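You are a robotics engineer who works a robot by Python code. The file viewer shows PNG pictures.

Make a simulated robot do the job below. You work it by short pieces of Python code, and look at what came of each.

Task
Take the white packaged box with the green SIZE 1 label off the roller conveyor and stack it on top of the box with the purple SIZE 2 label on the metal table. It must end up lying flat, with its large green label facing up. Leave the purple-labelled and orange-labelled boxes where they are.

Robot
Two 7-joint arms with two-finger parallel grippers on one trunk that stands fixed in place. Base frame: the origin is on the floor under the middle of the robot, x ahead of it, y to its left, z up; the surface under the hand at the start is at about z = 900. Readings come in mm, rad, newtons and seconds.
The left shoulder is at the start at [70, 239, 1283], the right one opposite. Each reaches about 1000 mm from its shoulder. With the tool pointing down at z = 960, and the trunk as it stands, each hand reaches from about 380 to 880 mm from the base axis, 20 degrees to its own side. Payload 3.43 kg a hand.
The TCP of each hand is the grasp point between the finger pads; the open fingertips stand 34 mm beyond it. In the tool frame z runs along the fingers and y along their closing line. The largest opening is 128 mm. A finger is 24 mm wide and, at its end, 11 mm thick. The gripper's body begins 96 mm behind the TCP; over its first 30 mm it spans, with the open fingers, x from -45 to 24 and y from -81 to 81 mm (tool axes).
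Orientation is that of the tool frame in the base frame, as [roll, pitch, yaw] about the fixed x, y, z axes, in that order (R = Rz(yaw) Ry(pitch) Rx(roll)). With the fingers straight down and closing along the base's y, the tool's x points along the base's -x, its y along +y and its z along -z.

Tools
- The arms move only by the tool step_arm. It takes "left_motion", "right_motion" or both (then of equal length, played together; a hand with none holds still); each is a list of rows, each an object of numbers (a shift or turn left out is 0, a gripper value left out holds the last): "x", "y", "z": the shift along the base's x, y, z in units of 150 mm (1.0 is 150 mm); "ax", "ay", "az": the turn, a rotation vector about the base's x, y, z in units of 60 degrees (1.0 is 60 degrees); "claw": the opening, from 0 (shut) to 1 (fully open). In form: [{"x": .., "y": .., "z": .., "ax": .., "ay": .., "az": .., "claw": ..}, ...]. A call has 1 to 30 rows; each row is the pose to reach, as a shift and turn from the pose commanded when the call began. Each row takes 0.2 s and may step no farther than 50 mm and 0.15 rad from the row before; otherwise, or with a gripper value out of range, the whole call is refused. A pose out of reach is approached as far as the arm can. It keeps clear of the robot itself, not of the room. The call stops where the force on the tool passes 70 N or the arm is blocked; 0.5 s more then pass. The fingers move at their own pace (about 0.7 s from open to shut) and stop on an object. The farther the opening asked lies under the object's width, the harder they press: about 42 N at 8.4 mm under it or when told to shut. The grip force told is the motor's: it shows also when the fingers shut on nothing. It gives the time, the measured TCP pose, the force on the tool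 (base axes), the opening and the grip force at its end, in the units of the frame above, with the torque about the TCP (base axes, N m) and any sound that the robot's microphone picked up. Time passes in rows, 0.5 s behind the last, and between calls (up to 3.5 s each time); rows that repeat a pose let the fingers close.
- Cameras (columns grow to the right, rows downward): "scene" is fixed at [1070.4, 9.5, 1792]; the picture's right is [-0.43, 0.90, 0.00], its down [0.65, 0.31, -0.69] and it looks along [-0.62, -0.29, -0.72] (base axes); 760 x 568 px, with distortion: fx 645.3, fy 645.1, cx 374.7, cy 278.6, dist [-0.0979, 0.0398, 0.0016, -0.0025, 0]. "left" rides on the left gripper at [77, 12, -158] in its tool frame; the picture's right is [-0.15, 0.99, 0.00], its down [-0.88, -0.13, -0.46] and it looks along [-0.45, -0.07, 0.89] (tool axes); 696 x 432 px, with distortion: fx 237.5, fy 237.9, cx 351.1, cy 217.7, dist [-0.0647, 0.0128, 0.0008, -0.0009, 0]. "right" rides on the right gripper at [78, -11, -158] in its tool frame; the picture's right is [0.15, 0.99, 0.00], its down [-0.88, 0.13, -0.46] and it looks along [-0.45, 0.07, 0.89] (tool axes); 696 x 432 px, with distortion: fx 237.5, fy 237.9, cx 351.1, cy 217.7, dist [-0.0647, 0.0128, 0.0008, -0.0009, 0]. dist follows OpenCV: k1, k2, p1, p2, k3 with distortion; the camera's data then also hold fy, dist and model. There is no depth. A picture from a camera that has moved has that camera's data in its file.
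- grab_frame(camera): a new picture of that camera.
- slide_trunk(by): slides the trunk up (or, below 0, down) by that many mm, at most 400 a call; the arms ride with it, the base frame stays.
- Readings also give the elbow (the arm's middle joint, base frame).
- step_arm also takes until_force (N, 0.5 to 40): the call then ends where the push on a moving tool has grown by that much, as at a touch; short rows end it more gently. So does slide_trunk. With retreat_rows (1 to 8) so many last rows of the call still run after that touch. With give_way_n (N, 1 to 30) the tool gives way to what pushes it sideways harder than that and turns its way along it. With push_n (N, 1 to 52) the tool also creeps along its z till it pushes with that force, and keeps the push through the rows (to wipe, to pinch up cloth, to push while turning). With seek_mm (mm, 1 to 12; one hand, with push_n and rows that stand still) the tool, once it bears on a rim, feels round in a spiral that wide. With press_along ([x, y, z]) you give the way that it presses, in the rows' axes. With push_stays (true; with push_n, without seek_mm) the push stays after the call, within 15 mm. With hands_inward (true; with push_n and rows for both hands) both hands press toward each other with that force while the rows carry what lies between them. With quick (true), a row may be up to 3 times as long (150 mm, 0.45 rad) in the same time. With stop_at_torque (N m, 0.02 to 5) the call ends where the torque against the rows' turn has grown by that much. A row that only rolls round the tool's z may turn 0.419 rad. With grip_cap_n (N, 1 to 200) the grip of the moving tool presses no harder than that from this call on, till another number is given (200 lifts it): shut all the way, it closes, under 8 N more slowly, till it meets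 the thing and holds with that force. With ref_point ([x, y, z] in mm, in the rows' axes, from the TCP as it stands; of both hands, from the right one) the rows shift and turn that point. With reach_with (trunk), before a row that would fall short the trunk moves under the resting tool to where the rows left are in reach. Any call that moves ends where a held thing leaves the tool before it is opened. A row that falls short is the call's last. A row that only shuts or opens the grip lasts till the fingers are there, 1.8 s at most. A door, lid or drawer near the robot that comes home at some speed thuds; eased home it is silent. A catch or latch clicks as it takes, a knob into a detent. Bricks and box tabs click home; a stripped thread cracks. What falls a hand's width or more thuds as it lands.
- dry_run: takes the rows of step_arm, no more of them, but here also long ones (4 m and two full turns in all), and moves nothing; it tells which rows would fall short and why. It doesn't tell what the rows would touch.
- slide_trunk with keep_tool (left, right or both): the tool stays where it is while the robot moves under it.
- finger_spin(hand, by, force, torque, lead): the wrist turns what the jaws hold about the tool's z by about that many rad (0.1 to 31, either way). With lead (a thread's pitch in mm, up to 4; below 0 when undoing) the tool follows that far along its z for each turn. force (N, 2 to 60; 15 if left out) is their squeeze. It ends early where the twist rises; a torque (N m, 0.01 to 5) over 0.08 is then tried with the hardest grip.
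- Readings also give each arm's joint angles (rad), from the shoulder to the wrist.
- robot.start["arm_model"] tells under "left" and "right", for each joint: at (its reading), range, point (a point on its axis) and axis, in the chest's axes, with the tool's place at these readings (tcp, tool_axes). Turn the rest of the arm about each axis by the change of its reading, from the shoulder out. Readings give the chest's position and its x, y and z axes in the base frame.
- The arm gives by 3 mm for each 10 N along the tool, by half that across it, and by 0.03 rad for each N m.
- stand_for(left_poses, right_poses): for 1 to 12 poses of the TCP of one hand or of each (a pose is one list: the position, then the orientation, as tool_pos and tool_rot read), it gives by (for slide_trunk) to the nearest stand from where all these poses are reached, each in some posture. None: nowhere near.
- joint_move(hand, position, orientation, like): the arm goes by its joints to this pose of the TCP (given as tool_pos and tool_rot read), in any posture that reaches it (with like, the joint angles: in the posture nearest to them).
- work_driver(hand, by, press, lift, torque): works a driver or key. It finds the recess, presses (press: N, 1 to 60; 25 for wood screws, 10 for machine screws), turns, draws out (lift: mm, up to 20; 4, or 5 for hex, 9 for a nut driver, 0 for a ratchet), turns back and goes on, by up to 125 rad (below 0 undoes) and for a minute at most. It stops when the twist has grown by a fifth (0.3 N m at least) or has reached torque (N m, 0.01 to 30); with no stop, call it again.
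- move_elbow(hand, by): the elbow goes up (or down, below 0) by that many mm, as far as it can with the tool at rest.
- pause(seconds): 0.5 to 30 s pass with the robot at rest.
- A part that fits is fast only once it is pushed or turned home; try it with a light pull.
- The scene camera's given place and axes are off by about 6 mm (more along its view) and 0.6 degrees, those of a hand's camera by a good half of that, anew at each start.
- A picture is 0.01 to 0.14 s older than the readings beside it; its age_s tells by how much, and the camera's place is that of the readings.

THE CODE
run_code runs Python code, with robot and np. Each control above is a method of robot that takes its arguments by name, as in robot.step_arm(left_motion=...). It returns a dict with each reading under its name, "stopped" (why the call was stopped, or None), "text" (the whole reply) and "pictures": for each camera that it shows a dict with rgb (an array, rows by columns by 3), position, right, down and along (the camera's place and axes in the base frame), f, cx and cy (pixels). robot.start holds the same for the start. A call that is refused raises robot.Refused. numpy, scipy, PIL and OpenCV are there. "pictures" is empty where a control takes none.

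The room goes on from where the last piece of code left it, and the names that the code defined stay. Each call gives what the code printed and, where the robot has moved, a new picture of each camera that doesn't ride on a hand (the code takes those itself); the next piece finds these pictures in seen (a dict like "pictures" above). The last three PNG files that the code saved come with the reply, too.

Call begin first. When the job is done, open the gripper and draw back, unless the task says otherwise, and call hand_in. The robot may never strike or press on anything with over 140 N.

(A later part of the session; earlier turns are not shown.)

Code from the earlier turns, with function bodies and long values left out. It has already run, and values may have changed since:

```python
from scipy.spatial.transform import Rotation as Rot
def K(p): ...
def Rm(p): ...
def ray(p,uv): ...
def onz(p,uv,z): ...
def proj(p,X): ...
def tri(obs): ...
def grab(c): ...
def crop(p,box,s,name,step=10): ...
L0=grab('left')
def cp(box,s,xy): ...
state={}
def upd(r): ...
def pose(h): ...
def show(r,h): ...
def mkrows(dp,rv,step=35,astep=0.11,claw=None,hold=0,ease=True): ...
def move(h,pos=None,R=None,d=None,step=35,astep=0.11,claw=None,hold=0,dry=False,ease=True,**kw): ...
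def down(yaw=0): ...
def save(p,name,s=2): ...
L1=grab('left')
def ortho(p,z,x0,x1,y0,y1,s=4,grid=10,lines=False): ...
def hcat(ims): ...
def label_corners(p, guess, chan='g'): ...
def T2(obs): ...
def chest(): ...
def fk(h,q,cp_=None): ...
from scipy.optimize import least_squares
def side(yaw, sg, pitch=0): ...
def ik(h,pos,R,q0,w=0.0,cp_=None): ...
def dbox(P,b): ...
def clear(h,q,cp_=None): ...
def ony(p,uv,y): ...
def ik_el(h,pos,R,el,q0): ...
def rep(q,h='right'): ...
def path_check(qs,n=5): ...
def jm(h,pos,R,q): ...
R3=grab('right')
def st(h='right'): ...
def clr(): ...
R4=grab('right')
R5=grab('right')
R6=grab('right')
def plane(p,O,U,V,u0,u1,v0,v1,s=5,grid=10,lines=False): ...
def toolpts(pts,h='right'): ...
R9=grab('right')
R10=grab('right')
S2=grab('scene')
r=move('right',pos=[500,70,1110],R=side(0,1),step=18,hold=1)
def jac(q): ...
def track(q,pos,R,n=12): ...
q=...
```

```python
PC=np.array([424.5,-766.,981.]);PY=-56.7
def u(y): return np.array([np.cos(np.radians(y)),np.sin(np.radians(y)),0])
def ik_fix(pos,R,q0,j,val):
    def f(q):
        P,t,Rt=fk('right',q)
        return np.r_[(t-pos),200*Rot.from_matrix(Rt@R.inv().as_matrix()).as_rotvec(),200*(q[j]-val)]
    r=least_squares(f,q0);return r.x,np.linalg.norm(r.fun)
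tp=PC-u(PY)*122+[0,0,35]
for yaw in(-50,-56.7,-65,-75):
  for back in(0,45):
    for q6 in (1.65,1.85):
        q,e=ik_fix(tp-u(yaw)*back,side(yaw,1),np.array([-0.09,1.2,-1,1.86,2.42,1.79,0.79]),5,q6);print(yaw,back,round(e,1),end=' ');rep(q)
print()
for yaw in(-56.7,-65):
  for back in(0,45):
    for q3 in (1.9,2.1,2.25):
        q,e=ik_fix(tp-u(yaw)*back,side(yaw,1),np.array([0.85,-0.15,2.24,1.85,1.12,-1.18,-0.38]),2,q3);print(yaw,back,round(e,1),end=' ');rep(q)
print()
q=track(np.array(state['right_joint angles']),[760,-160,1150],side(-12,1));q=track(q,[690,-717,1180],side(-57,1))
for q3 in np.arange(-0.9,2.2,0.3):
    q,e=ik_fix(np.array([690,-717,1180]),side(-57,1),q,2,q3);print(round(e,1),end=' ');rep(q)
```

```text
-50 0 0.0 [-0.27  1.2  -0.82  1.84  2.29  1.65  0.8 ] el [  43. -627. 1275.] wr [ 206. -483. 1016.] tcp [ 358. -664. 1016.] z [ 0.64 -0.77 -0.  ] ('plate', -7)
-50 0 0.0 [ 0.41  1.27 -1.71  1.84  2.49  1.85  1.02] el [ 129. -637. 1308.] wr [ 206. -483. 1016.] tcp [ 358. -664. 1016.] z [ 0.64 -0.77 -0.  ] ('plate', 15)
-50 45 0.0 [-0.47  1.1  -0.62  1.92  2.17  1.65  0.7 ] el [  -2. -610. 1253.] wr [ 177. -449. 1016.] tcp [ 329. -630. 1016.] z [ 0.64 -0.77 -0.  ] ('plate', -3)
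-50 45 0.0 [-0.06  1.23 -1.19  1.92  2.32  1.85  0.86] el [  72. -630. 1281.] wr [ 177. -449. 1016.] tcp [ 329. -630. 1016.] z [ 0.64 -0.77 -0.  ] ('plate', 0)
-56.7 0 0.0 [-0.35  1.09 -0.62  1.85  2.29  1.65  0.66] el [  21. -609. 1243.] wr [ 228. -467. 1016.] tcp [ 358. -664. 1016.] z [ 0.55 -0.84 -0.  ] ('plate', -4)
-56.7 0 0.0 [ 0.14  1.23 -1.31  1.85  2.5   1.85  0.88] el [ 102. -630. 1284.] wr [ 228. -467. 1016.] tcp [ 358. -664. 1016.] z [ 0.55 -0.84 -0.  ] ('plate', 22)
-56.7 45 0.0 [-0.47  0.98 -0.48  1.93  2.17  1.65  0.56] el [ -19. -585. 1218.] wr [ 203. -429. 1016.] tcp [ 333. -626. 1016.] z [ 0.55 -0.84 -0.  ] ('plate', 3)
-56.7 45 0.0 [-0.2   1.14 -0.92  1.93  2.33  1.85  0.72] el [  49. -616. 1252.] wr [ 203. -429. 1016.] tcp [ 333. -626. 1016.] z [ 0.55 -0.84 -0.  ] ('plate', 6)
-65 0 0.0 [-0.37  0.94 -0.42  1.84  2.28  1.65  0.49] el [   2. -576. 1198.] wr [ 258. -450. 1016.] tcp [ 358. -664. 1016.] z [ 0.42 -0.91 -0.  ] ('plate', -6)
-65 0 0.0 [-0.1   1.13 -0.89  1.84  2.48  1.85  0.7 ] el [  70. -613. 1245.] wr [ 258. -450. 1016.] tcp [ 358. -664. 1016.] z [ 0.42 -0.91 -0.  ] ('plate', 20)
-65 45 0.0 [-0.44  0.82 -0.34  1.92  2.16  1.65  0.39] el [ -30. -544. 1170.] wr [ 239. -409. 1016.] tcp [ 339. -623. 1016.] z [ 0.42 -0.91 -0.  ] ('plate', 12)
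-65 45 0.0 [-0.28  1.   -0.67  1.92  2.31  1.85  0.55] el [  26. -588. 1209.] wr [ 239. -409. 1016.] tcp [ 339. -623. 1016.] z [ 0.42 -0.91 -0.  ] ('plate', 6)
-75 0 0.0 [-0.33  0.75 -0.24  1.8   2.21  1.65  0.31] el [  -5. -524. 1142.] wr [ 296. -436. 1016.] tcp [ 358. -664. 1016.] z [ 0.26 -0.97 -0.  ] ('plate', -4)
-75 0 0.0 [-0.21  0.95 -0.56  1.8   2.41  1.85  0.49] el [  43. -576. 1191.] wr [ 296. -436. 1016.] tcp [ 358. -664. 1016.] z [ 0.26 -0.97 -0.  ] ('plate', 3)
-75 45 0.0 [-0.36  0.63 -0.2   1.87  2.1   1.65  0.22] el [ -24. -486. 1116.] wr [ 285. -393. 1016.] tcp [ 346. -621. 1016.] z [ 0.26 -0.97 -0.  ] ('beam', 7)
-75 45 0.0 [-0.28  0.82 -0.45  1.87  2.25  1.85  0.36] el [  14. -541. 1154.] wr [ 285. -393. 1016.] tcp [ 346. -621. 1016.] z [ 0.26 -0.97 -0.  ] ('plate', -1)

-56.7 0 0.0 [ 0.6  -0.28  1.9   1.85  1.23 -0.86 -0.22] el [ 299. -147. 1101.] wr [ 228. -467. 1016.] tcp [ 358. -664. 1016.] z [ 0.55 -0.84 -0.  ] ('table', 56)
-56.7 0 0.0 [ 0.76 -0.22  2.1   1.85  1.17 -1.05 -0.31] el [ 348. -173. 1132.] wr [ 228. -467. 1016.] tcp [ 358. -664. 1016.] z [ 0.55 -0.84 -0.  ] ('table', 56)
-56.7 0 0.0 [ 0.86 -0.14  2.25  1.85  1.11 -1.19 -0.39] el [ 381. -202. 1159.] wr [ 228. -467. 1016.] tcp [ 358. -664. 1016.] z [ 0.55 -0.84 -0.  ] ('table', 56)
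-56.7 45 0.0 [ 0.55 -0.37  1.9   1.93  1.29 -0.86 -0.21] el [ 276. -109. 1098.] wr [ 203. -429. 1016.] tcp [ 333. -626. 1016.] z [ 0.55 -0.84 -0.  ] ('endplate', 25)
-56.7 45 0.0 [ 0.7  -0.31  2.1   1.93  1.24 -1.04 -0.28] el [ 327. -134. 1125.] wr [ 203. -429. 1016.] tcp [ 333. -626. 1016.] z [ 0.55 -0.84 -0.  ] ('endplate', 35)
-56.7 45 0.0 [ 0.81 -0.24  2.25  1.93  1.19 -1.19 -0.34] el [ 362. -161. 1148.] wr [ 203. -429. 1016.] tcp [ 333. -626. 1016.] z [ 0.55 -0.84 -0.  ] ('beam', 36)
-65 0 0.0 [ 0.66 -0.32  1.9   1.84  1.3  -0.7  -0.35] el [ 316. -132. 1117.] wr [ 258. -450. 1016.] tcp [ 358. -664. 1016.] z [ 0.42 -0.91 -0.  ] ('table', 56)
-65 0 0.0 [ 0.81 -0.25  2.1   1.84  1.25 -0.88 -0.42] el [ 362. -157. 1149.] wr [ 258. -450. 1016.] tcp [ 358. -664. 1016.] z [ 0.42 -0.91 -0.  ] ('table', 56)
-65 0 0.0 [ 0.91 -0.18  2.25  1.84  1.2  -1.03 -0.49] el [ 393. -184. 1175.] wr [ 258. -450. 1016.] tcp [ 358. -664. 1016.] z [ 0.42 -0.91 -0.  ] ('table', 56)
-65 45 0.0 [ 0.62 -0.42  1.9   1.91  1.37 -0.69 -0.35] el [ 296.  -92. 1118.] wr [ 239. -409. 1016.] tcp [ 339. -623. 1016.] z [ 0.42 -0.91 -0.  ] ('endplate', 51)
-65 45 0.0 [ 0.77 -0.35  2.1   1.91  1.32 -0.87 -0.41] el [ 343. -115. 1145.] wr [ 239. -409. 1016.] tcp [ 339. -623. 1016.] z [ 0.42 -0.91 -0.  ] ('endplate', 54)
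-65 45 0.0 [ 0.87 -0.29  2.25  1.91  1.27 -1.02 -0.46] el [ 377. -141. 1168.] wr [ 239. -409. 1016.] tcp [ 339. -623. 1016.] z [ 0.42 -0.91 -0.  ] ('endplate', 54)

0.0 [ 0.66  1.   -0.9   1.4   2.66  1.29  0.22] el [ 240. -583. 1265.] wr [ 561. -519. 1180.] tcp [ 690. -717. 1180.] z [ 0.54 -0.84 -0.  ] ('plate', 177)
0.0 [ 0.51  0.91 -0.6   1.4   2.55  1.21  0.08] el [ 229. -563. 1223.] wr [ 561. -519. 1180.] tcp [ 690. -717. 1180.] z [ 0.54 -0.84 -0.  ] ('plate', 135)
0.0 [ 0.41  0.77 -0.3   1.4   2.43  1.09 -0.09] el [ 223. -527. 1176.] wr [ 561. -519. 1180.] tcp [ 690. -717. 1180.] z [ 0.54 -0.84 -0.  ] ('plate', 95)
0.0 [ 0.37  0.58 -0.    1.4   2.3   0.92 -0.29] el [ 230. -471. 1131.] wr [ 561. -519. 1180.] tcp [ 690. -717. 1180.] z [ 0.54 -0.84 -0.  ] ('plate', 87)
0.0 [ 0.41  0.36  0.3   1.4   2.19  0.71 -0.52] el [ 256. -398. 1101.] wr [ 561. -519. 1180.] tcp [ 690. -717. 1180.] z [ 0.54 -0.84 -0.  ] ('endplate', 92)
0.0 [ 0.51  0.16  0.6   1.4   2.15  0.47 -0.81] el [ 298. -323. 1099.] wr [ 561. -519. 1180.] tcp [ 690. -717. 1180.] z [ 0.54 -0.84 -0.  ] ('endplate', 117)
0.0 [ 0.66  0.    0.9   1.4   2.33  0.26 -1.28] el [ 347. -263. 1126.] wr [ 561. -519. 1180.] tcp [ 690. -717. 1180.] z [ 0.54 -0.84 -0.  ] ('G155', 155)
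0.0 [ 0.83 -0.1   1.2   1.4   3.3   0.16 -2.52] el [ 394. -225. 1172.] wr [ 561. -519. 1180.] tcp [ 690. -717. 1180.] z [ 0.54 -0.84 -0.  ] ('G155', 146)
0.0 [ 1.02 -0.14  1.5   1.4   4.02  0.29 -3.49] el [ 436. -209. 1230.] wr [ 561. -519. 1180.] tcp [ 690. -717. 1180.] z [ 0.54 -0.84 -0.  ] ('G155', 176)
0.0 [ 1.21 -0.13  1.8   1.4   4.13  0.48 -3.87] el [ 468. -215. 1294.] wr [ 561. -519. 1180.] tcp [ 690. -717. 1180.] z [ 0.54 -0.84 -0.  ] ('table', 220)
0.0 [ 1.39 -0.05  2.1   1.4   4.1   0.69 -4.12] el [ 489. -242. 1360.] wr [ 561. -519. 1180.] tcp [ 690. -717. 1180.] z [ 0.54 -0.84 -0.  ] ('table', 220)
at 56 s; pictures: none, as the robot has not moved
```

```python
for pos,yaw in [([620,30,1160],0),([730,-110,1180],-8),([780,-310,1180],-22),([760,-520,1180],-40),([690,-717,1180],-57)]:
    r=move('right',pos=pos,R=side(yaw,1),step=25,astep=0.06);st()
    if r['stopped'] or clr()<30 or r['right_width']<60:break
R11=grab('right');save(R11,'a.png')
```

```text
t 58.7 stop None {'tool_pos': [618.3, 29.8, 1160.3], 'tool_rot': [1.571, 0.002, 1.569], 'ft_force': [-0.3, -0.2, -2.4], 'ft_torque': [-0.01, 0.2, 0.0], 'width': 66.6, 'finger_force': 29.2}
   q [0.627, 0.215, -1.332, 1.873, 2.279, 1.445, -0.215] el [327.2, -297.9, 1112.6] ('lev1', 119)
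t 61.4 stop None {'tool_pos': [729.8, -110.3, 1179.6], 'tool_rot': [1.574, 0.0, 1.433], 'ft_force': [0.0, 0.0, -2.6], 'ft_torque': [0.0, 0.17, 0.0], 'width': 66.6, 'finger_force': 28.7}
   q [0.731, 0.401, -1.187, 1.775, 2.435, 1.311, -0.124] el [348.9, -379.6, 1161.0] ('G155', 116)
t 64.8 stop None {'tool_pos': [780.8, -310.8, 1181.3], 'tool_rot': [1.573, 0.002, 1.197], 'ft_force': [-0.1, 0.2, -1.0], 'ft_torque': [0.1, 0.18, 0.02], 'width': 66.6, 'finger_force': 28.5}
   q [0.742, 0.616, -1.063, 1.658, 2.505, 1.239, -0.012] el [327.3, -462.3, 1194.4] ('G155', 129)
t 67.7 stop None {'tool_pos': [758.9, -519.4, 1179.2], 'tool_rot': [1.574, -0.002, 0.868], 'ft_force': [-0.3, -0.1, -2.0], 'ft_torque': [0.14, 0.16, 0.0], 'width': 66.6, 'finger_force': 29.1}
   q [0.702, 0.789, -0.942, 1.532, 2.557, 1.278, 0.079] el [289.1, -528.3, 1219.4] ('plate', 172)
t 70.6 stop None {'tool_pos': [689.4, -717.0, 1179.1], 'tool_rot': [1.566, 0.0, 0.574], 'ft_force': [-0.3, -0.3, -2.5], 'ft_torque': [0.11, 0.11, 0.0], 'width': 66.6, 'finger_force': 28.6}
   q [0.634, 0.96, -0.846, 1.37, 2.62, 1.271, 0.199] el [245.2, -577.3, 1252.3] ('plate', 168)
at 71 s; pictures: scene, a.png
```

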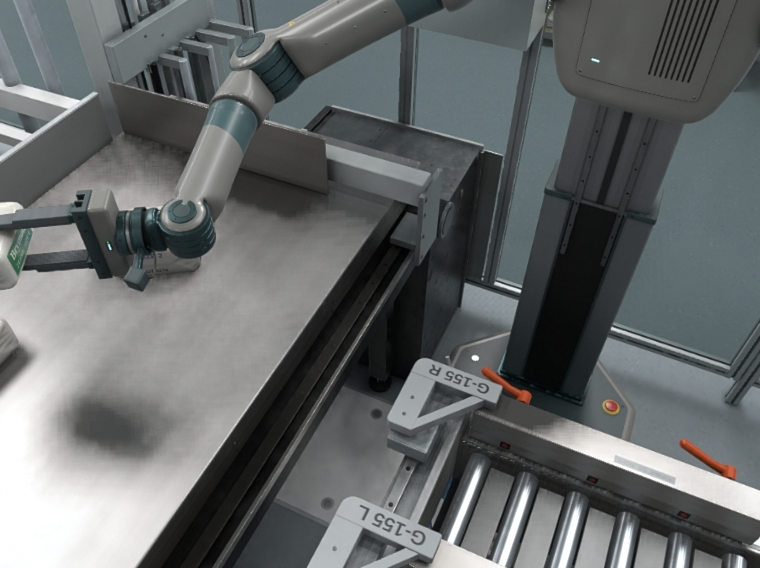

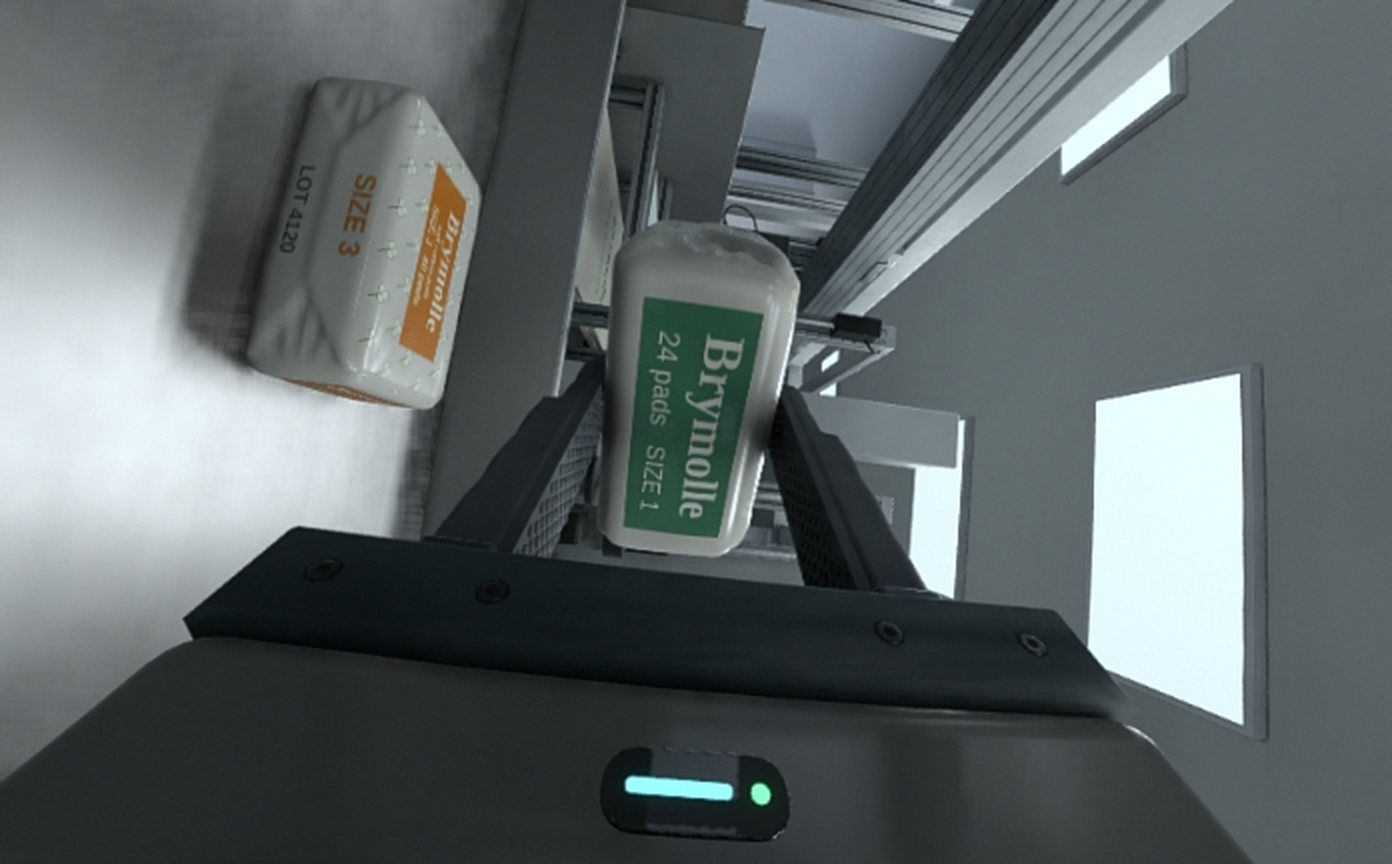

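```python
r=upd(robot.move_elbow(hand='right',by=-140));show(r,'right');st()
qn=np.array(state['right_joint angles'])
def rep2(q):
    P,t,R=fk('right',q);print(np.array(q),'el',P[3].round(),'tcp',t.round(),'z',R[:,2],'tilt',round(np.degrees(np.arccos(min(1,R[2,1])))),min(clear('right',q).values(),key=lambda a:a[1]))
for pos,yaw,q3 in [([690,-717,1180],-57,1.7),([620,-740,1130],-57,1.8)]:
    qt,e=ik_fix(np.array(pos),side(yaw,1),np.array([1.21,-0.13,1.8,1.4,0.99,-0.48,-0.73]),2,q3);print(e)
    for t in np.linspace(0,1,9):rep2(qn+(qt-qn)*t)
```

```text
t 72.8 stop None {'tool_pos': [689.6, -717.1, 1179.4], 'tool_rot': [1.564, 0.0, 0.573], 'ft_force': [0.2, 0.1, -2.9], 'ft_torque': [0.16, 0.11, 0.01], 'width': 66.6, 'finger_force': 28.3}
   q [0.391, 0.513, 0.065, 1.37, 2.234, 0.866, -0.323] el [240.3, -451.9, 1120.3] ('plate', 102)
3.6745920409658167e-13
[ 0.39  0.51  0.07  1.37  2.23  0.87 -0.32] el [ 241. -450. 1121.] tcp [ 696. -716. 1175.] z [ 0.54 -0.84  0.01] tilt 0 ('plate', 102)
[ 0.49  0.43  0.27  1.37  2.08  0.71 -0.36] el [ 277. -425. 1126.] tcp [ 696. -745. 1259.] z [ 0.5  -0.85  0.14] tilt 9 ('endplate', 133)
[ 0.58  0.35  0.47  1.38  1.92  0.54 -0.4 ] el [ 311. -399. 1136.] tcp [ 677. -776. 1317.] z [ 0.44 -0.87  0.24] tilt 16 ('endplate', 155)
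[ 0.67  0.27  0.68  1.38  1.76  0.38 -0.44] el [ 344. -371. 1150.] tcp [ 652. -801. 1346.] z [ 0.37 -0.88  0.29] tilt 19 ('endplate', 183)
[ 0.77  0.19  0.88  1.39  1.61  0.22 -0.48] el [ 374. -342. 1168.] tcp [ 631. -818. 1348.] z [ 0.33 -0.9   0.29] tilt 19 ('table', 203)
[ 0.86  0.11  1.09  1.39  1.45  0.06 -0.51] el [ 401. -312. 1189.] tcp [ 621. -823. 1325.] z [ 0.32 -0.91  0.26] tilt 16 ('G155', 195)
[ 0.96  0.02  1.29  1.4   1.29 -0.1  -0.55] el [ 424. -280. 1214.] tcp [ 627. -811. 1285.] z [ 0.35 -0.92  0.19] tilt 12 ('G155', 191)
[ 1.05 -0.06  1.5   1.4   1.14 -0.26 -0.59] el [ 444. -246. 1242.] tcp [ 651. -777. 1234.] z [ 0.43 -0.9   0.1 ] tilt 6 ('G155', 199)
[ 1.15 -0.14  1.7   1.4   0.98 -0.42 -0.63] el [ 458. -211. 1272.] tcp [ 690. -717. 1180.] z [ 0.54 -0.84 -0.  ] tilt 0 ('G155', 208)
3.65302654685619e-13
[ 0.39  0.51  0.07  1.37  2.23  0.87 -0.32] el [ 241. -450. 1121.] tcp [ 696. -716. 1175.] z [ 0.54 -0.84  0.01] tilt 0 ('plate', 102)
[ 0.48  0.44  0.28  1.38  2.07  0.68 -0.35] el [ 273. -427. 1125.] tcp [ 692. -749. 1263.] z [ 0.51 -0.85  0.16] tilt 10 ('endplate', 130)
[ 0.56  0.36  0.5   1.4   1.92  0.5  -0.38] el [ 304. -403. 1133.] tcp [ 667. -783. 1324.] z [ 0.44 -0.86  0.27] tilt 17 ('endplate', 149)
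[ 0.65  0.28  0.72  1.41  1.76  0.32 -0.41] el [ 333. -378. 1144.] tcp [ 632. -813. 1353.] z [ 0.37 -0.87  0.33] tilt 21 ('endplate', 172)
[ 0.73  0.21  0.93  1.42  1.6   0.14 -0.44] el [ 361. -351. 1158.] tcp [ 601. -834. 1350.] z [ 0.33 -0.88  0.34] tilt 22 ('table', 193)
[ 0.82  0.13  1.15  1.44  1.44 -0.04 -0.46] el [ 386. -323. 1175.] tcp [ 580. -842. 1320.] z [ 0.32 -0.9   0.31] tilt 19 ('G155', 197)
[ 0.9   0.05  1.37  1.45  1.28 -0.22 -0.49] el [ 408. -292. 1194.] tcp [ 576. -833. 1268.] z [ 0.35 -0.91  0.24] tilt 14 ('G155', 186)
[ 0.99 -0.02  1.58  1.46  1.12 -0.4  -0.52] el [ 427. -260. 1217.] tcp [ 590. -801. 1202.] z [ 0.43 -0.89  0.13] tilt 7 ('G155', 185)
[ 1.07 -0.1   1.8   1.48  0.96 -0.59 -0.55] el [ 443. -226. 1242.] tcp [ 620. -740. 1130.] z [ 0.54 -0.84 -0.  ] tilt 0 ('table', 170)
at 73 s; pictures: scene
```

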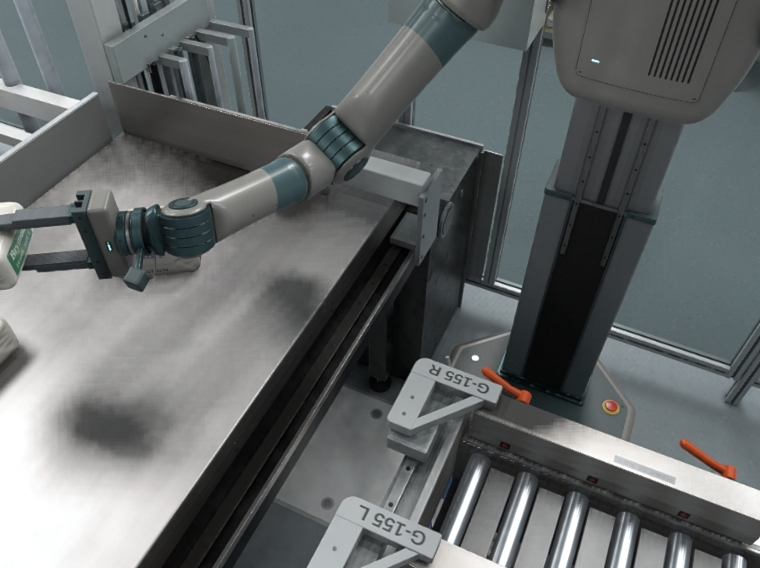

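```python
qm=np.array([0.66,0.02,0.88,1.37,1.62,0.22,-0.55])
qt,e=ik_fix(np.array([660,-730,1160]),side(-57,1),np.array([1.21,-0.13,1.8,1.4,0.99,-0.48,-0.73]),2,1.75)
for a,b in((qn,qm),(qm,qt)):
    for t in np.linspace(0,1,5):rep2(a+(b-a)*t)
P,t,R=fk('right',qm)
jm('right',t+[-6,0,4],Rot.from_matrix(R),qm)
```

```text
[ 0.39  0.51  0.07  1.37  2.23  0.87 -0.32] el [ 241. -450. 1121.] tcp [ 696. -716. 1175.] z [ 0.54 -0.84  0.01] tilt 0 ('plate', 102)
[ 0.46  0.39  0.27  1.37  2.08  0.7  -0.38] el [ 271. -409. 1114.] tcp [ 700. -726. 1220.] z [ 0.52 -0.85  0.09] tilt 6 ('endplate', 115)
[ 0.53  0.27  0.47  1.37  1.93  0.54 -0.44] el [ 300. -365. 1113.] tcp [ 693. -736. 1242.] z [ 0.49 -0.86  0.14] tilt 9 ('endplate', 127)
[ 0.59  0.14  0.68  1.37  1.77  0.38 -0.49] el [ 325. -319. 1118.] tcp [ 683. -740. 1237.] z [ 0.46 -0.87  0.15] tilt 10 ('endplate', 150)
[ 0.66  0.02  0.88  1.37  1.62  0.22 -0.55] el [ 348. -272. 1127.] tcp [ 677. -730. 1208.] z [ 0.46 -0.88  0.12] tilt 7 ('G155', 159)
[ 0.66  0.02  0.88  1.37  1.62  0.22 -0.55] el [ 348. -272. 1127.] tcp [ 677. -730. 1208.] z [ 0.46 -0.88  0.12] tilt 7 ('G155', 159)
[ 0.78 -0.01  1.1   1.39  1.45  0.04 -0.56] el [ 380. -261. 1157.] tcp [ 655. -759. 1227.] z [ 0.43 -0.89  0.15] tilt 9 ('G155', 157)
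[ 0.89 -0.05  1.31  1.4   1.29 -0.14 -0.57] el [ 409. -248. 1189.] tcp [ 642. -771. 1222.] z [ 0.43 -0.89  0.14] tilt 8 ('G155', 164)
[ 1.01 -0.08  1.53  1.42  1.12 -0.32 -0.58] el [ 433. -235. 1225.] tcp [ 642. -762. 1196.] z [ 0.47 -0.88  0.08] tilt 5 ('G155', 182)
[ 1.12 -0.12  1.75  1.44  0.95 -0.5  -0.59] el [ 454. -219. 1262.] tcp [ 660. -730. 1160.] z [ 0.54 -0.84 -0.  ] tilt 0 ('table', 200)
t 76.0 stop None {'tool_pos': [670.9, -729.8, 1213.3], 'tool_rot': [1.446, -0.027, 0.485], 'ft_force': [0.3, -0.2, -2.1], 'ft_torque': [0.13, 0.09, 0.0], 'width': 66.6, 'finger_force': 28.4}
   q [0.651, 0.024, 0.862, 1.372, 1.627, 0.237, -0.55] el [343.3, -277.6, 1124.4] ('G155', 159)
at 76 s; pictures: scene
```

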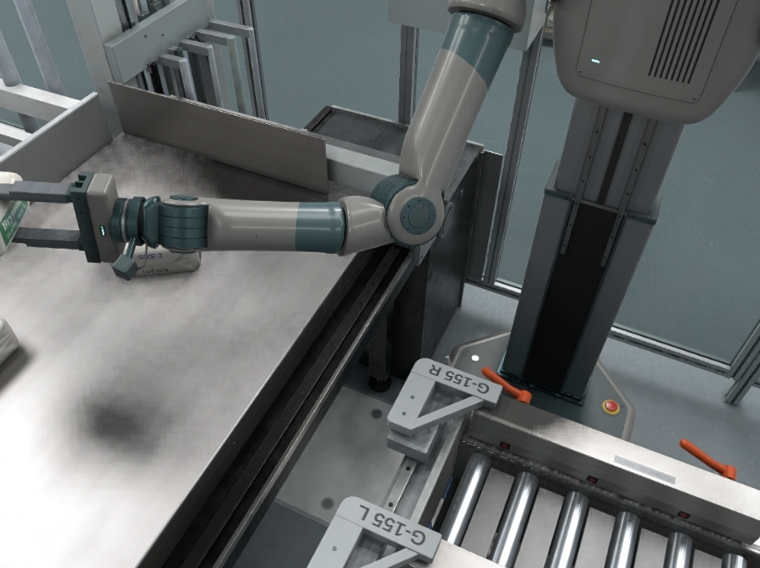

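```python
jm('right',[660,-730,1160],side(-57,1),qt)
def dry_path(h,wps):
    p,R0_=pose(h);rows=[]
    for pos,R in wps:
        a=(np.array(pos)-p)/150;b=(R*R0_.inv()).as_rotvec()/(np.pi/3)
        rows.append(dict(zip(['x','y','z','ax','ay','az'],map(float,np.r_[a,b]))))
    print(robot.dry_run(**{h+'_motion':rows})['text'])
Rp=side(PY,1)
dry_path('right',[([520,-700,1110],Rp),([400,-670,1080],Rp),(tp+[0,0,40],Rp),(tp,Rp),(tp-u(PY)*45,Rp),(tp-u(PY)*45+[30,0,130],Rp)])
q=np.array(state['right_joint angles'])
for pos in [[590,-715,1135],[520,-700,1110],[450,-685,1090],[400,-670,1080],tp+[0,0,40],tp,tp-u(PY)*45]:
    q=track(q,pos,Rp);rep(q)
```

```text
Traceback (most recent call last):
  File "code30", line 2, in <module>
    jm('right',[660,-730,1160],side(-57,1),qt)
    ~~^^^^^^^^^^^^^^^^^^^^^^^^^^^^^^^^^^^^^^^^
  File "code15", line 4, in jm
    r=upd(robot.joint_move(hand=h,position=[float(v) for v in pos],orientation=[float(v) for v in R.as_euler('xyz')],like=[float(v) for v in q]))
          ~~~~~~~~~~~~~~~~^^^^^^^^^^^^^^^^^^^^^^^^^^^^^^^^^^^^^^^^^^^^^^^^^^^^^^^^^^^^^^^^^^^^^^^^^^^^^^^^^^^^^^^^^^^^^^^^^^^^^^^^^^^^^^^^^^^^^^
Refused: it found no way there; nothing moved
at 76 s; pictures: scene
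```

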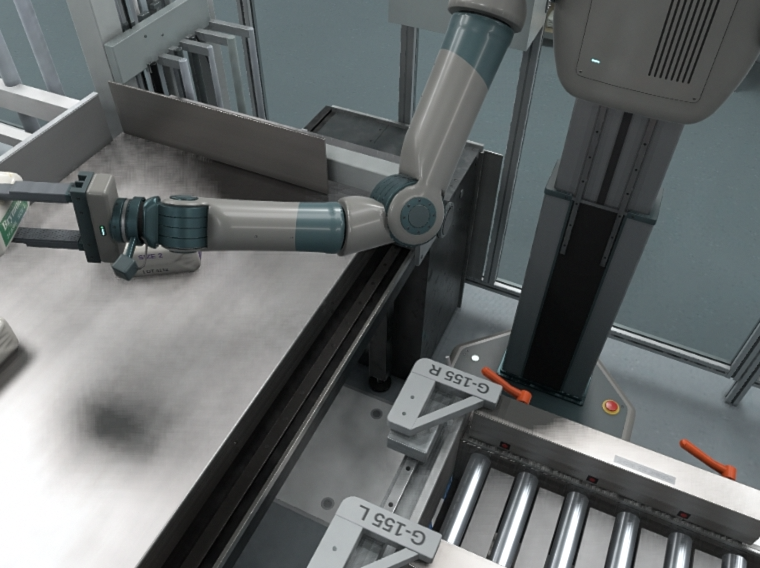

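```python
def dry_path(h,wps):
    p,R0_=pose(h);rows=[]
    for pos,R in wps:
        a=(np.array(pos)-p)/150;b=(R*R0_.inv()).as_rotvec()/(np.pi/3)
        rows.append(dict(zip(['x','y','z','ax','ay','az'],map(float,np.r_[a,b]))))
    print(robot.dry_run(**{h+'_motion':rows})['text'])
Rp=side(PY,1)
qn=np.array(state['right_joint angles'])
for pos,yaw,q3 in [([660,-790,1150],-50,1.5),([640,-800,1140],-50,1.9),([600,-800,1130],-50,2.1)]:
    qt,e=ik_fix(np.array(pos),side(yaw,1),np.array([1.21,-0.13,1.8,1.4,0.99,-0.48,-0.73]),2,q3);print(e)
    for t in np.linspace(0,1,5):rep2(qn+(qt-qn)*t)
print(robot.stand_for(right_poses=[[float(v) for v in np.r_[tp,Rp.as_euler('xyz')]],[float(v) for v in np.r_[tp-u(PY)*45,Rp.as_euler('xyz')]]])['text'])
```

```text
4.699255121039592e-13
[ 0.65  0.02  0.86  1.37  1.63  0.24 -0.55] el [ 345. -273. 1125.] tcp [ 678. -728. 1208.] z [ 0.46 -0.88  0.12] tilt 7 ('G155', 159)
[ 0.72  0.03  1.02  1.35  1.42  0.06 -0.45] el [ 363. -278. 1142.] tcp [ 663. -760. 1221.] z [ 0.47 -0.87  0.17] tilt 10 ('G155', 164)
[ 0.79  0.03  1.18  1.34  1.22 -0.12 -0.36] el [ 380. -282. 1160.] tcp [ 655. -782. 1214.] z [ 0.5  -0.85  0.16] tilt 9 ('G155', 168)
[ 0.85  0.04  1.34  1.32  1.01 -0.3  -0.26] el [ 396. -286. 1178.] tcp [ 654. -793. 1189.] z [ 0.57 -0.82  0.1 ] tilt 6 ('G155', 175)
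[ 0.92  0.04  1.5   1.3   0.8  -0.48 -0.17] el [ 410. -289. 1196.] tcp [ 660. -790. 1150.] z [ 0.64 -0.77 -0.  ] tilt 0 ('G155', 185)
1.3096685271635286e-13
[ 0.65  0.02  0.86  1.37  1.63  0.24 -0.55] el [ 345. -273. 1125.] tcp [ 678. -728. 1208.] z [ 0.46 -0.88  0.12] tilt 7 ('G155', 159)
[ 0.78  0.04  1.12  1.36  1.41 -0.01 -0.55] el [ 378. -285. 1158.] tcp [ 644. -788. 1233.] z [ 0.43 -0.88  0.18] tilt 10 ('G155', 169)
[ 0.9   0.06  1.38  1.34  1.2  -0.26 -0.54] el [ 406. -295. 1193.] tcp [ 620. -823. 1223.] z [ 0.45 -0.88  0.16] tilt 10 ('G155', 187)
[ 1.02  0.08  1.64  1.33  0.99 -0.51 -0.54] el [ 431. -303. 1230.] tcp [ 617. -829. 1187.] z [ 0.53 -0.85  0.09] tilt 7 ('table', 205)
[ 1.15  0.1   1.9   1.32  0.77 -0.75 -0.54] el [ 451. -309. 1269.] tcp [ 640. -800. 1140.] z [ 0.64 -0.77 -0.  ] tilt 0 ('table', 180)
6.012622013212225e-13
[ 0.65  0.02  0.86  1.37  1.63  0.24 -0.55] el [ 345. -273. 1125.] tcp [ 678. -728. 1208.] z [ 0.46 -0.88  0.12] tilt 7 ('G155', 159)
[ 0.8   0.05  1.17  1.38  1.39 -0.06 -0.57] el [ 383. -291. 1164.] tcp [ 625. -804. 1249.] z [ 0.41 -0.89  0.21] tilt 12 ('G155', 174)
[ 0.94  0.08  1.48  1.39  1.16 -0.36 -0.59] el [ 415. -306. 1207.] tcp [ 583. -846. 1238.] z [ 0.42 -0.89  0.19] tilt 12 ('G155', 200)
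[ 1.09  0.11  1.79  1.4   0.92 -0.65 -0.61] el [ 440. -318. 1252.] tcp [ 572. -848. 1189.] z [ 0.5  -0.86  0.1 ] tilt 8 ('table', 205)
[ 1.24  0.15  2.1   1.41  0.69 -0.95 -0.63] el [ 461. -327. 1300.] tcp [ 600. -800. 1130.] z [ 0.64 -0.77 -0.  ] tilt 0 ('table', 170)
by: 0.0
at 76 s; pictures: scene
```

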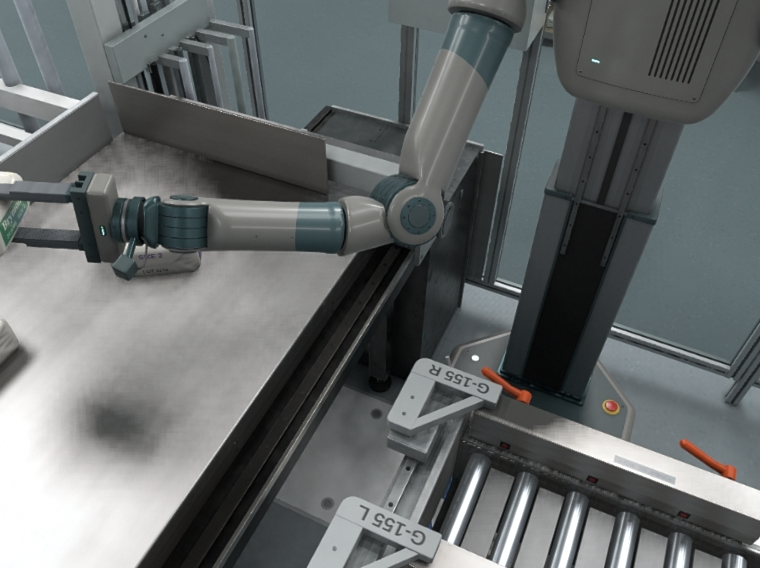

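```python
qt,e=ik_fix(np.array([640,-800,1140]),side(-50,1),np.array([1.21,-0.13,1.8,1.4,0.99,-0.48,-0.73]),2,1.9)
try:
    jm('right',[640,-800,1140],side(-50,1),qt)
    dry_path('right',[([560,-760,1120],Rp),([480,-720,1100],Rp),([400,-680,1080],Rp),(tp+[0,0,40],Rp),(tp,Rp),(tp-u(PY)*45,Rp),(tp-u(PY)*45+[30,0,130],Rp)])
    q=np.array(state['right_joint angles'])
    for pos in [[560,-760,1120],[480,-720,1100],[400,-680,1080],tp+[0,0,40],tp,tp-u(PY)*45]:
        q=track(q,pos,Rp);rep(q)
except robot.Refused as ex: print(ex)
```

```text
it found no way there; nothing moved
at 76 s; pictures: scene
```

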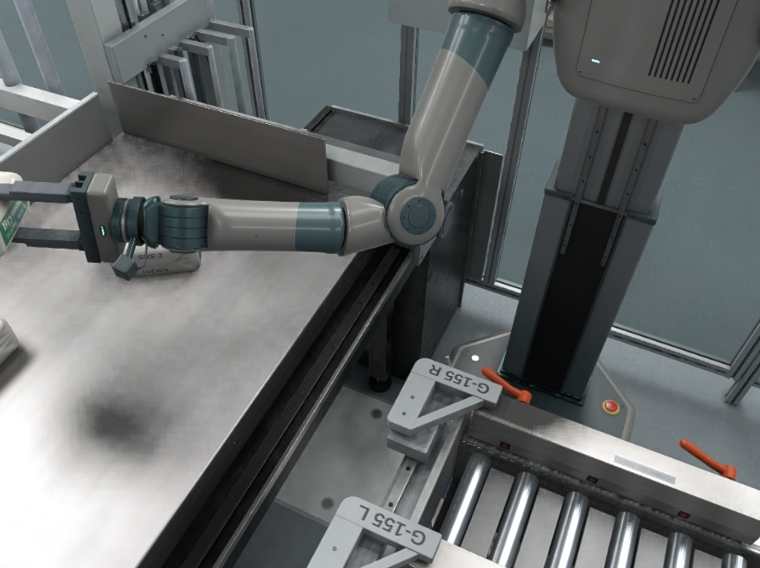

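```python
def jq(q):
    P,t,R=fk('right',q);P0,t0,R0_=fk('right',np.array(state['right_joint angles']))
    off=np.array(state['right_tool_pos'])-t0
    try:
        jm('right',t+off,Rot.from_matrix(R),q);return True
    except robot.Refused as ex: print(q,ex);return False
for f in (0.5,0.25):
    if jq(qn+(qt-qn)*f):break
dry_path('right',[([640,-800,1160],side(-50,1)),([560,-760,1120],Rp),([480,-720,1100],Rp),([400,-680,1080],Rp),(tp+[0,0,40],Rp),(tp,Rp),(tp-u(PY)*45,Rp)])
```

```text
[ 0.9   0.06  1.38  1.34  1.2  -0.26 -0.54] it found no way there; nothing moved
t 77.4 stop None {'tool_pos': [636.9, -789.8, 1237.2], 'tool_rot': [1.395, 0.026, 0.448], 'ft_force': [0.2, -0.5, -2.3], 'ft_torque': [0.15, 0.07, -0.03], 'width': 66.6, 'finger_force': 28.6}
   q [0.808, 0.026, 1.173, 1.365, 1.326, -0.051, -0.511] el [385.1, -279.6, 1163.9] ('G155', 167)
every row is in reach
at 77 s; pictures: scene
```

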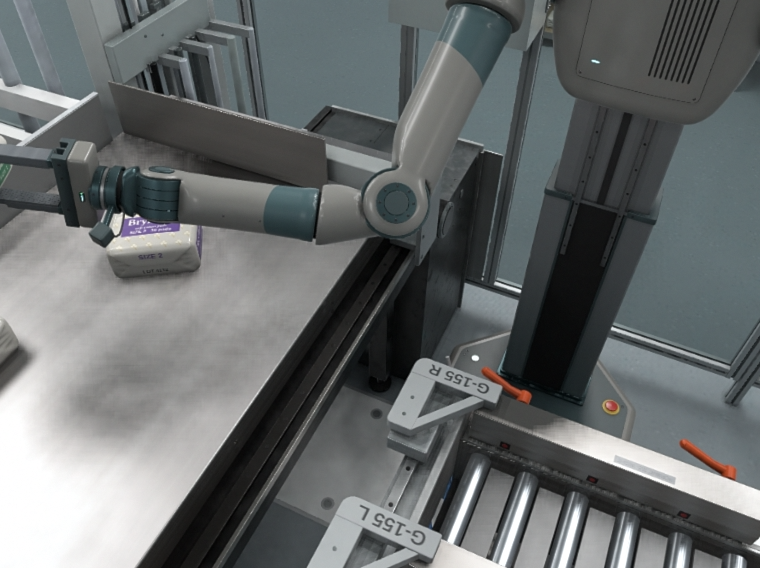

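```python
for f in (0.45,0.65,0.83,1.0):
    if not jq(qn+(qt-qn)*f):break
```

```text
t 78.7 stop None {'tool_pos': [617.0, -821.2, 1230.4], 'tool_rot': [1.398, 0.058, 0.458], 'ft_force': [0.0, -0.5, -2.9], 'ft_torque': [0.15, 0.08, -0.03], 'width': 66.6, 'finger_force': 28.6}
   q [0.887, 0.054, 1.349, 1.342, 1.265, -0.225, -0.585] el [404.8, -296.1, 1190.1] ('G155', 183)
t 80.6 stop None {'tool_pos': [607.3, -833.4, 1207.1], 'tool_rot': [1.447, 0.08, 0.507], 'ft_force': [0.4, -0.1, -2.3], 'ft_torque': [0.16, 0.12, 0.01], 'width': 66.6, 'finger_force': 28.6}
   q [0.977, 0.073, 1.545, 1.337, 1.061, -0.414, -0.546] el [422.7, -301.4, 1214.9] ('G155', 203)
t 81.8 stop None {'tool_pos': [613.8, -824.9, 1176.6], 'tool_rot': [1.513, 0.057, 0.592], 'ft_force': [0.2, 0.3, -2.0], 'ft_torque': [0.18, 0.11, -0.01], 'width': 66.6, 'finger_force': 28.5}
   q [1.03, 0.077, 1.674, 1.333, 0.908, -0.553, -0.485] el [434.1, -305.0, 1232.1] ('table', 199)
t 82.8 stop None {'tool_pos': [633.5, -801.6, 1144.1], 'tool_rot': [1.569, 0.003, 0.694], 'ft_force': [0.3, 0.2, -1.2], 'ft_torque': [0.13, 0.14, 0.0], 'width': 66.6, 'finger_force': 28.5}
   q [1.098, 0.077, 1.82, 1.326, 0.787, -0.703, -0.469] el [444.3, -305.2, 1253.6] ('table', 180)
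at 83 s; pictures: scene
```

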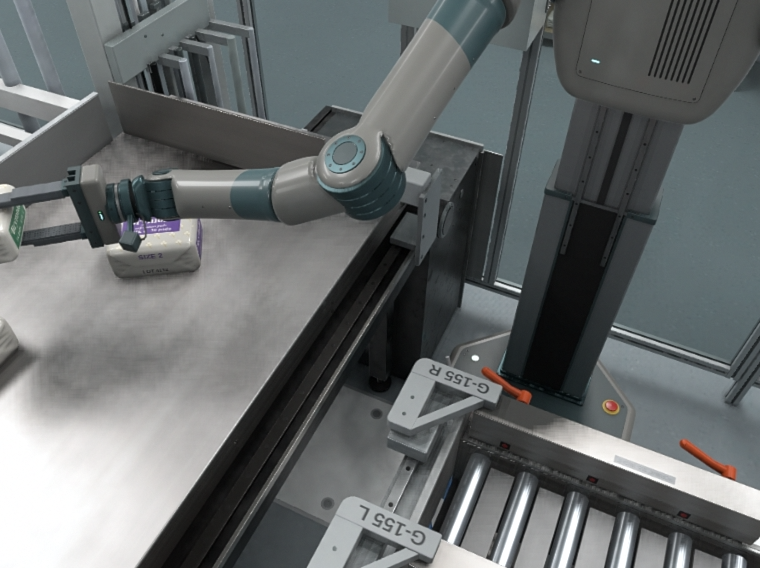

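```python
dry_path('right',[([560,-760,1130],Rp),([480,-720,1120],Rp),([400,-680,1110],Rp),(tp+[0,0,60],Rp),(tp,Rp),(tp-u(PY)*45,Rp),(tp-u(PY)*45+[30,0,130],Rp)])
for pos,yaw in [([560,-770,1130],-53),([490,-735,1120],PY),([430,-700,1110],PY)]:
    r=move('right',pos=pos,R=side(yaw,1),step=25,astep=0.06);st()
    if r['stopped'] or clr()<30 or r['right_width']<60:break
R12=grab('right');save(R12,'a.png')
```

```text
every row is in reach
t 84.8 stop None {'tool_pos': [560.4, -770.2, 1131.3], 'tool_rot': [1.573, -0.003, 0.65], 'ft_force': [0.6, 0.2, -2.0], 'ft_torque': [0.13, 0.07, 0.02], 'width': 66.6, 'finger_force': 28.5}
   q [1.065, -0.017, 1.885, 1.571, 0.791, -0.827, -0.386] el [441.2, -261.4, 1232.9] ('table', 166)
t 86.6 stop None {'tool_pos': [489.4, -735.0, 1119.7], 'tool_rot': [1.566, 0.002, 0.585], 'ft_force': [0.2, 0.0, -2.5], 'ft_torque': [0.15, 0.12, 0.0], 'width': 66.6, 'finger_force': 28.8}
   q [1.018, -0.112, 1.936, 1.775, 0.855, -0.89, -0.328] el [429.6, -224.0, 1216.9] ('table', 155)
t 88.3 stop None {'tool_pos': [429.5, -698.3, 1109.5], 'tool_rot': [1.576, -0.002, 0.578], 'ft_force': [0.1, 0.4, -2.5], 'ft_torque': [0.13, 0.07, 0.0], 'width': 66.6, 'finger_force': 29.1}
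   q [0.974, -0.175, 2.005, 1.934, 0.888, -0.997, -0.253] el [416.6, -192.3, 1200.5] ('plate', 135)
at 88 s; pictures: scene, a.png
```

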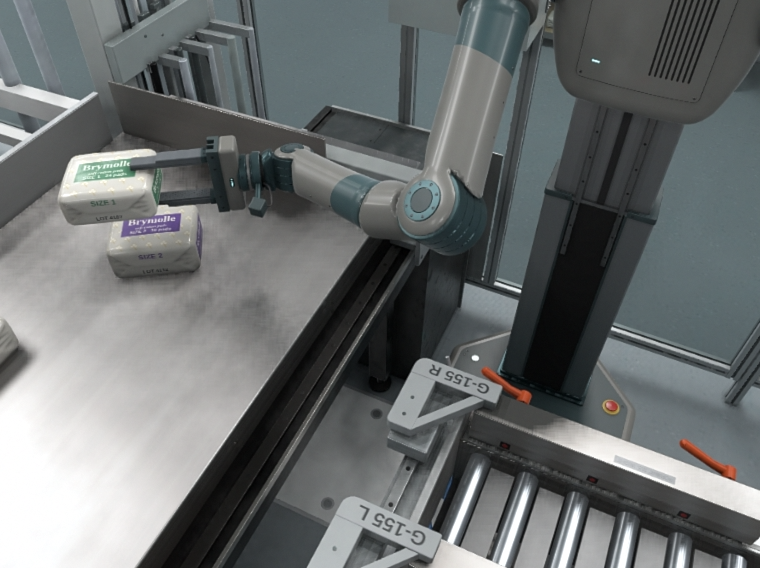

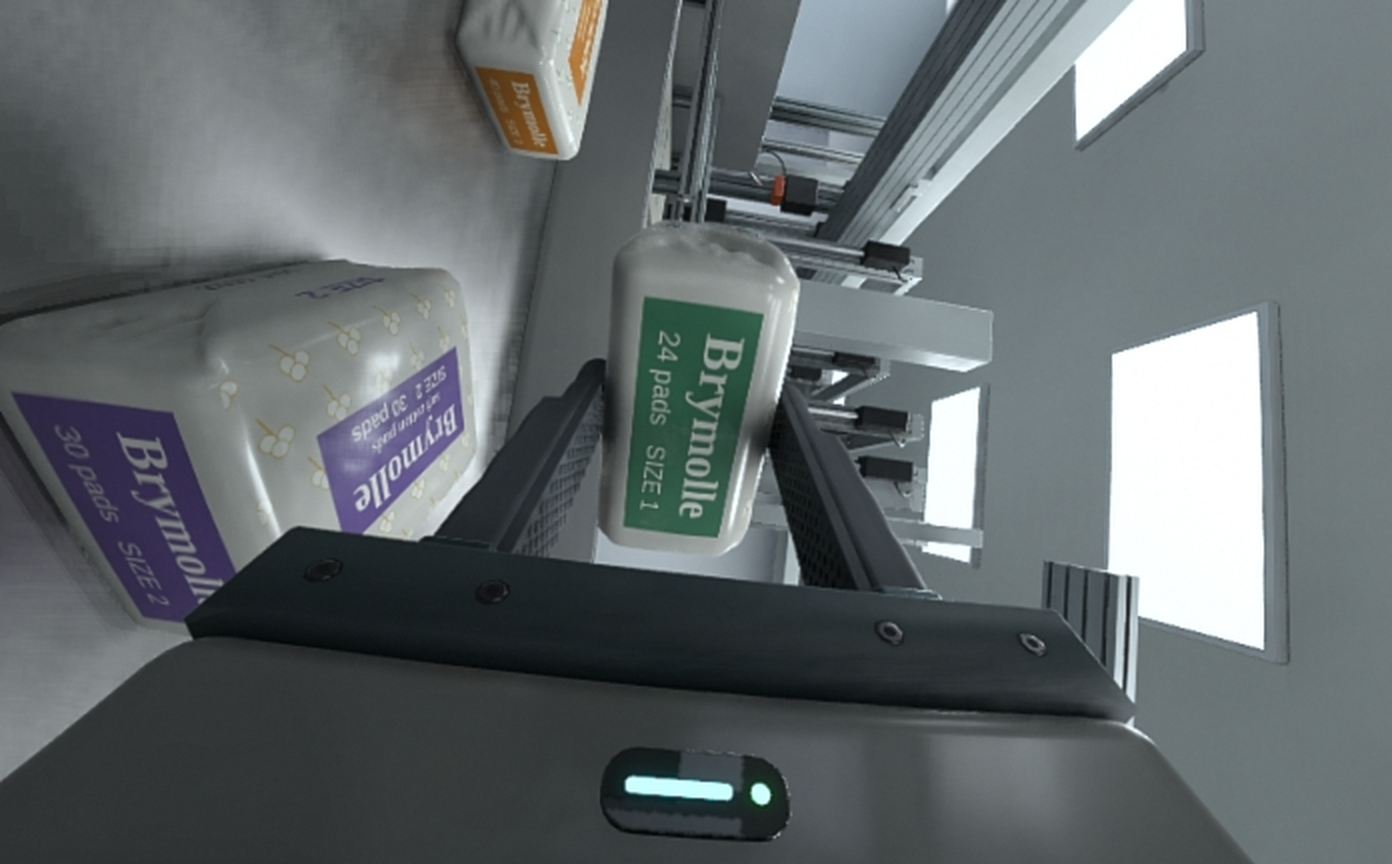

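```python
for pos in [[390,-685,1095],tp+[0,0,45]]:
    r=move('right',pos=pos,R=Rp,step=18,astep=0.06,hold=1);st()
    if r['stopped'] or clr()<30 or r['right_width']<60:break
R13=grab('right');save(R13,'a.png')
S3=grab('scene');crop(S3,(70,130,300,290),5,'b.png')
```

```text
t 89.9 stop None {'tool_pos': [389.2, -684.7, 1095.7], 'tool_rot': [1.573, -0.001, 0.575], 'ft_force': [-0.2, -0.7, -1.7], 'ft_torque': [0.15, 0.1, -0.02], 'width': 66.6, 'finger_force': 28.9}
   q [0.909, -0.188, 2.046, 1.981, 0.949, -1.056, -0.213] el [395.5, -188.2, 1178.1] ('plate', 98)
t 91.6 stop None {'tool_pos': [358.2, -664.7, 1060.3], 'tool_rot': [1.568, -0.001, 0.584], 'ft_force': [0.0, -0.6, -2.3], 'ft_torque': [0.17, 0.09, -0.02], 'width': 66.6, 'finger_force': 28.5}
   q [0.826, -0.216, 2.101, 1.958, 1.072, -1.089, -0.244] el [371.6, -174.5, 1153.6] ('plate', 74)
at 92 s; pictures: scene, a.png, b.png
```

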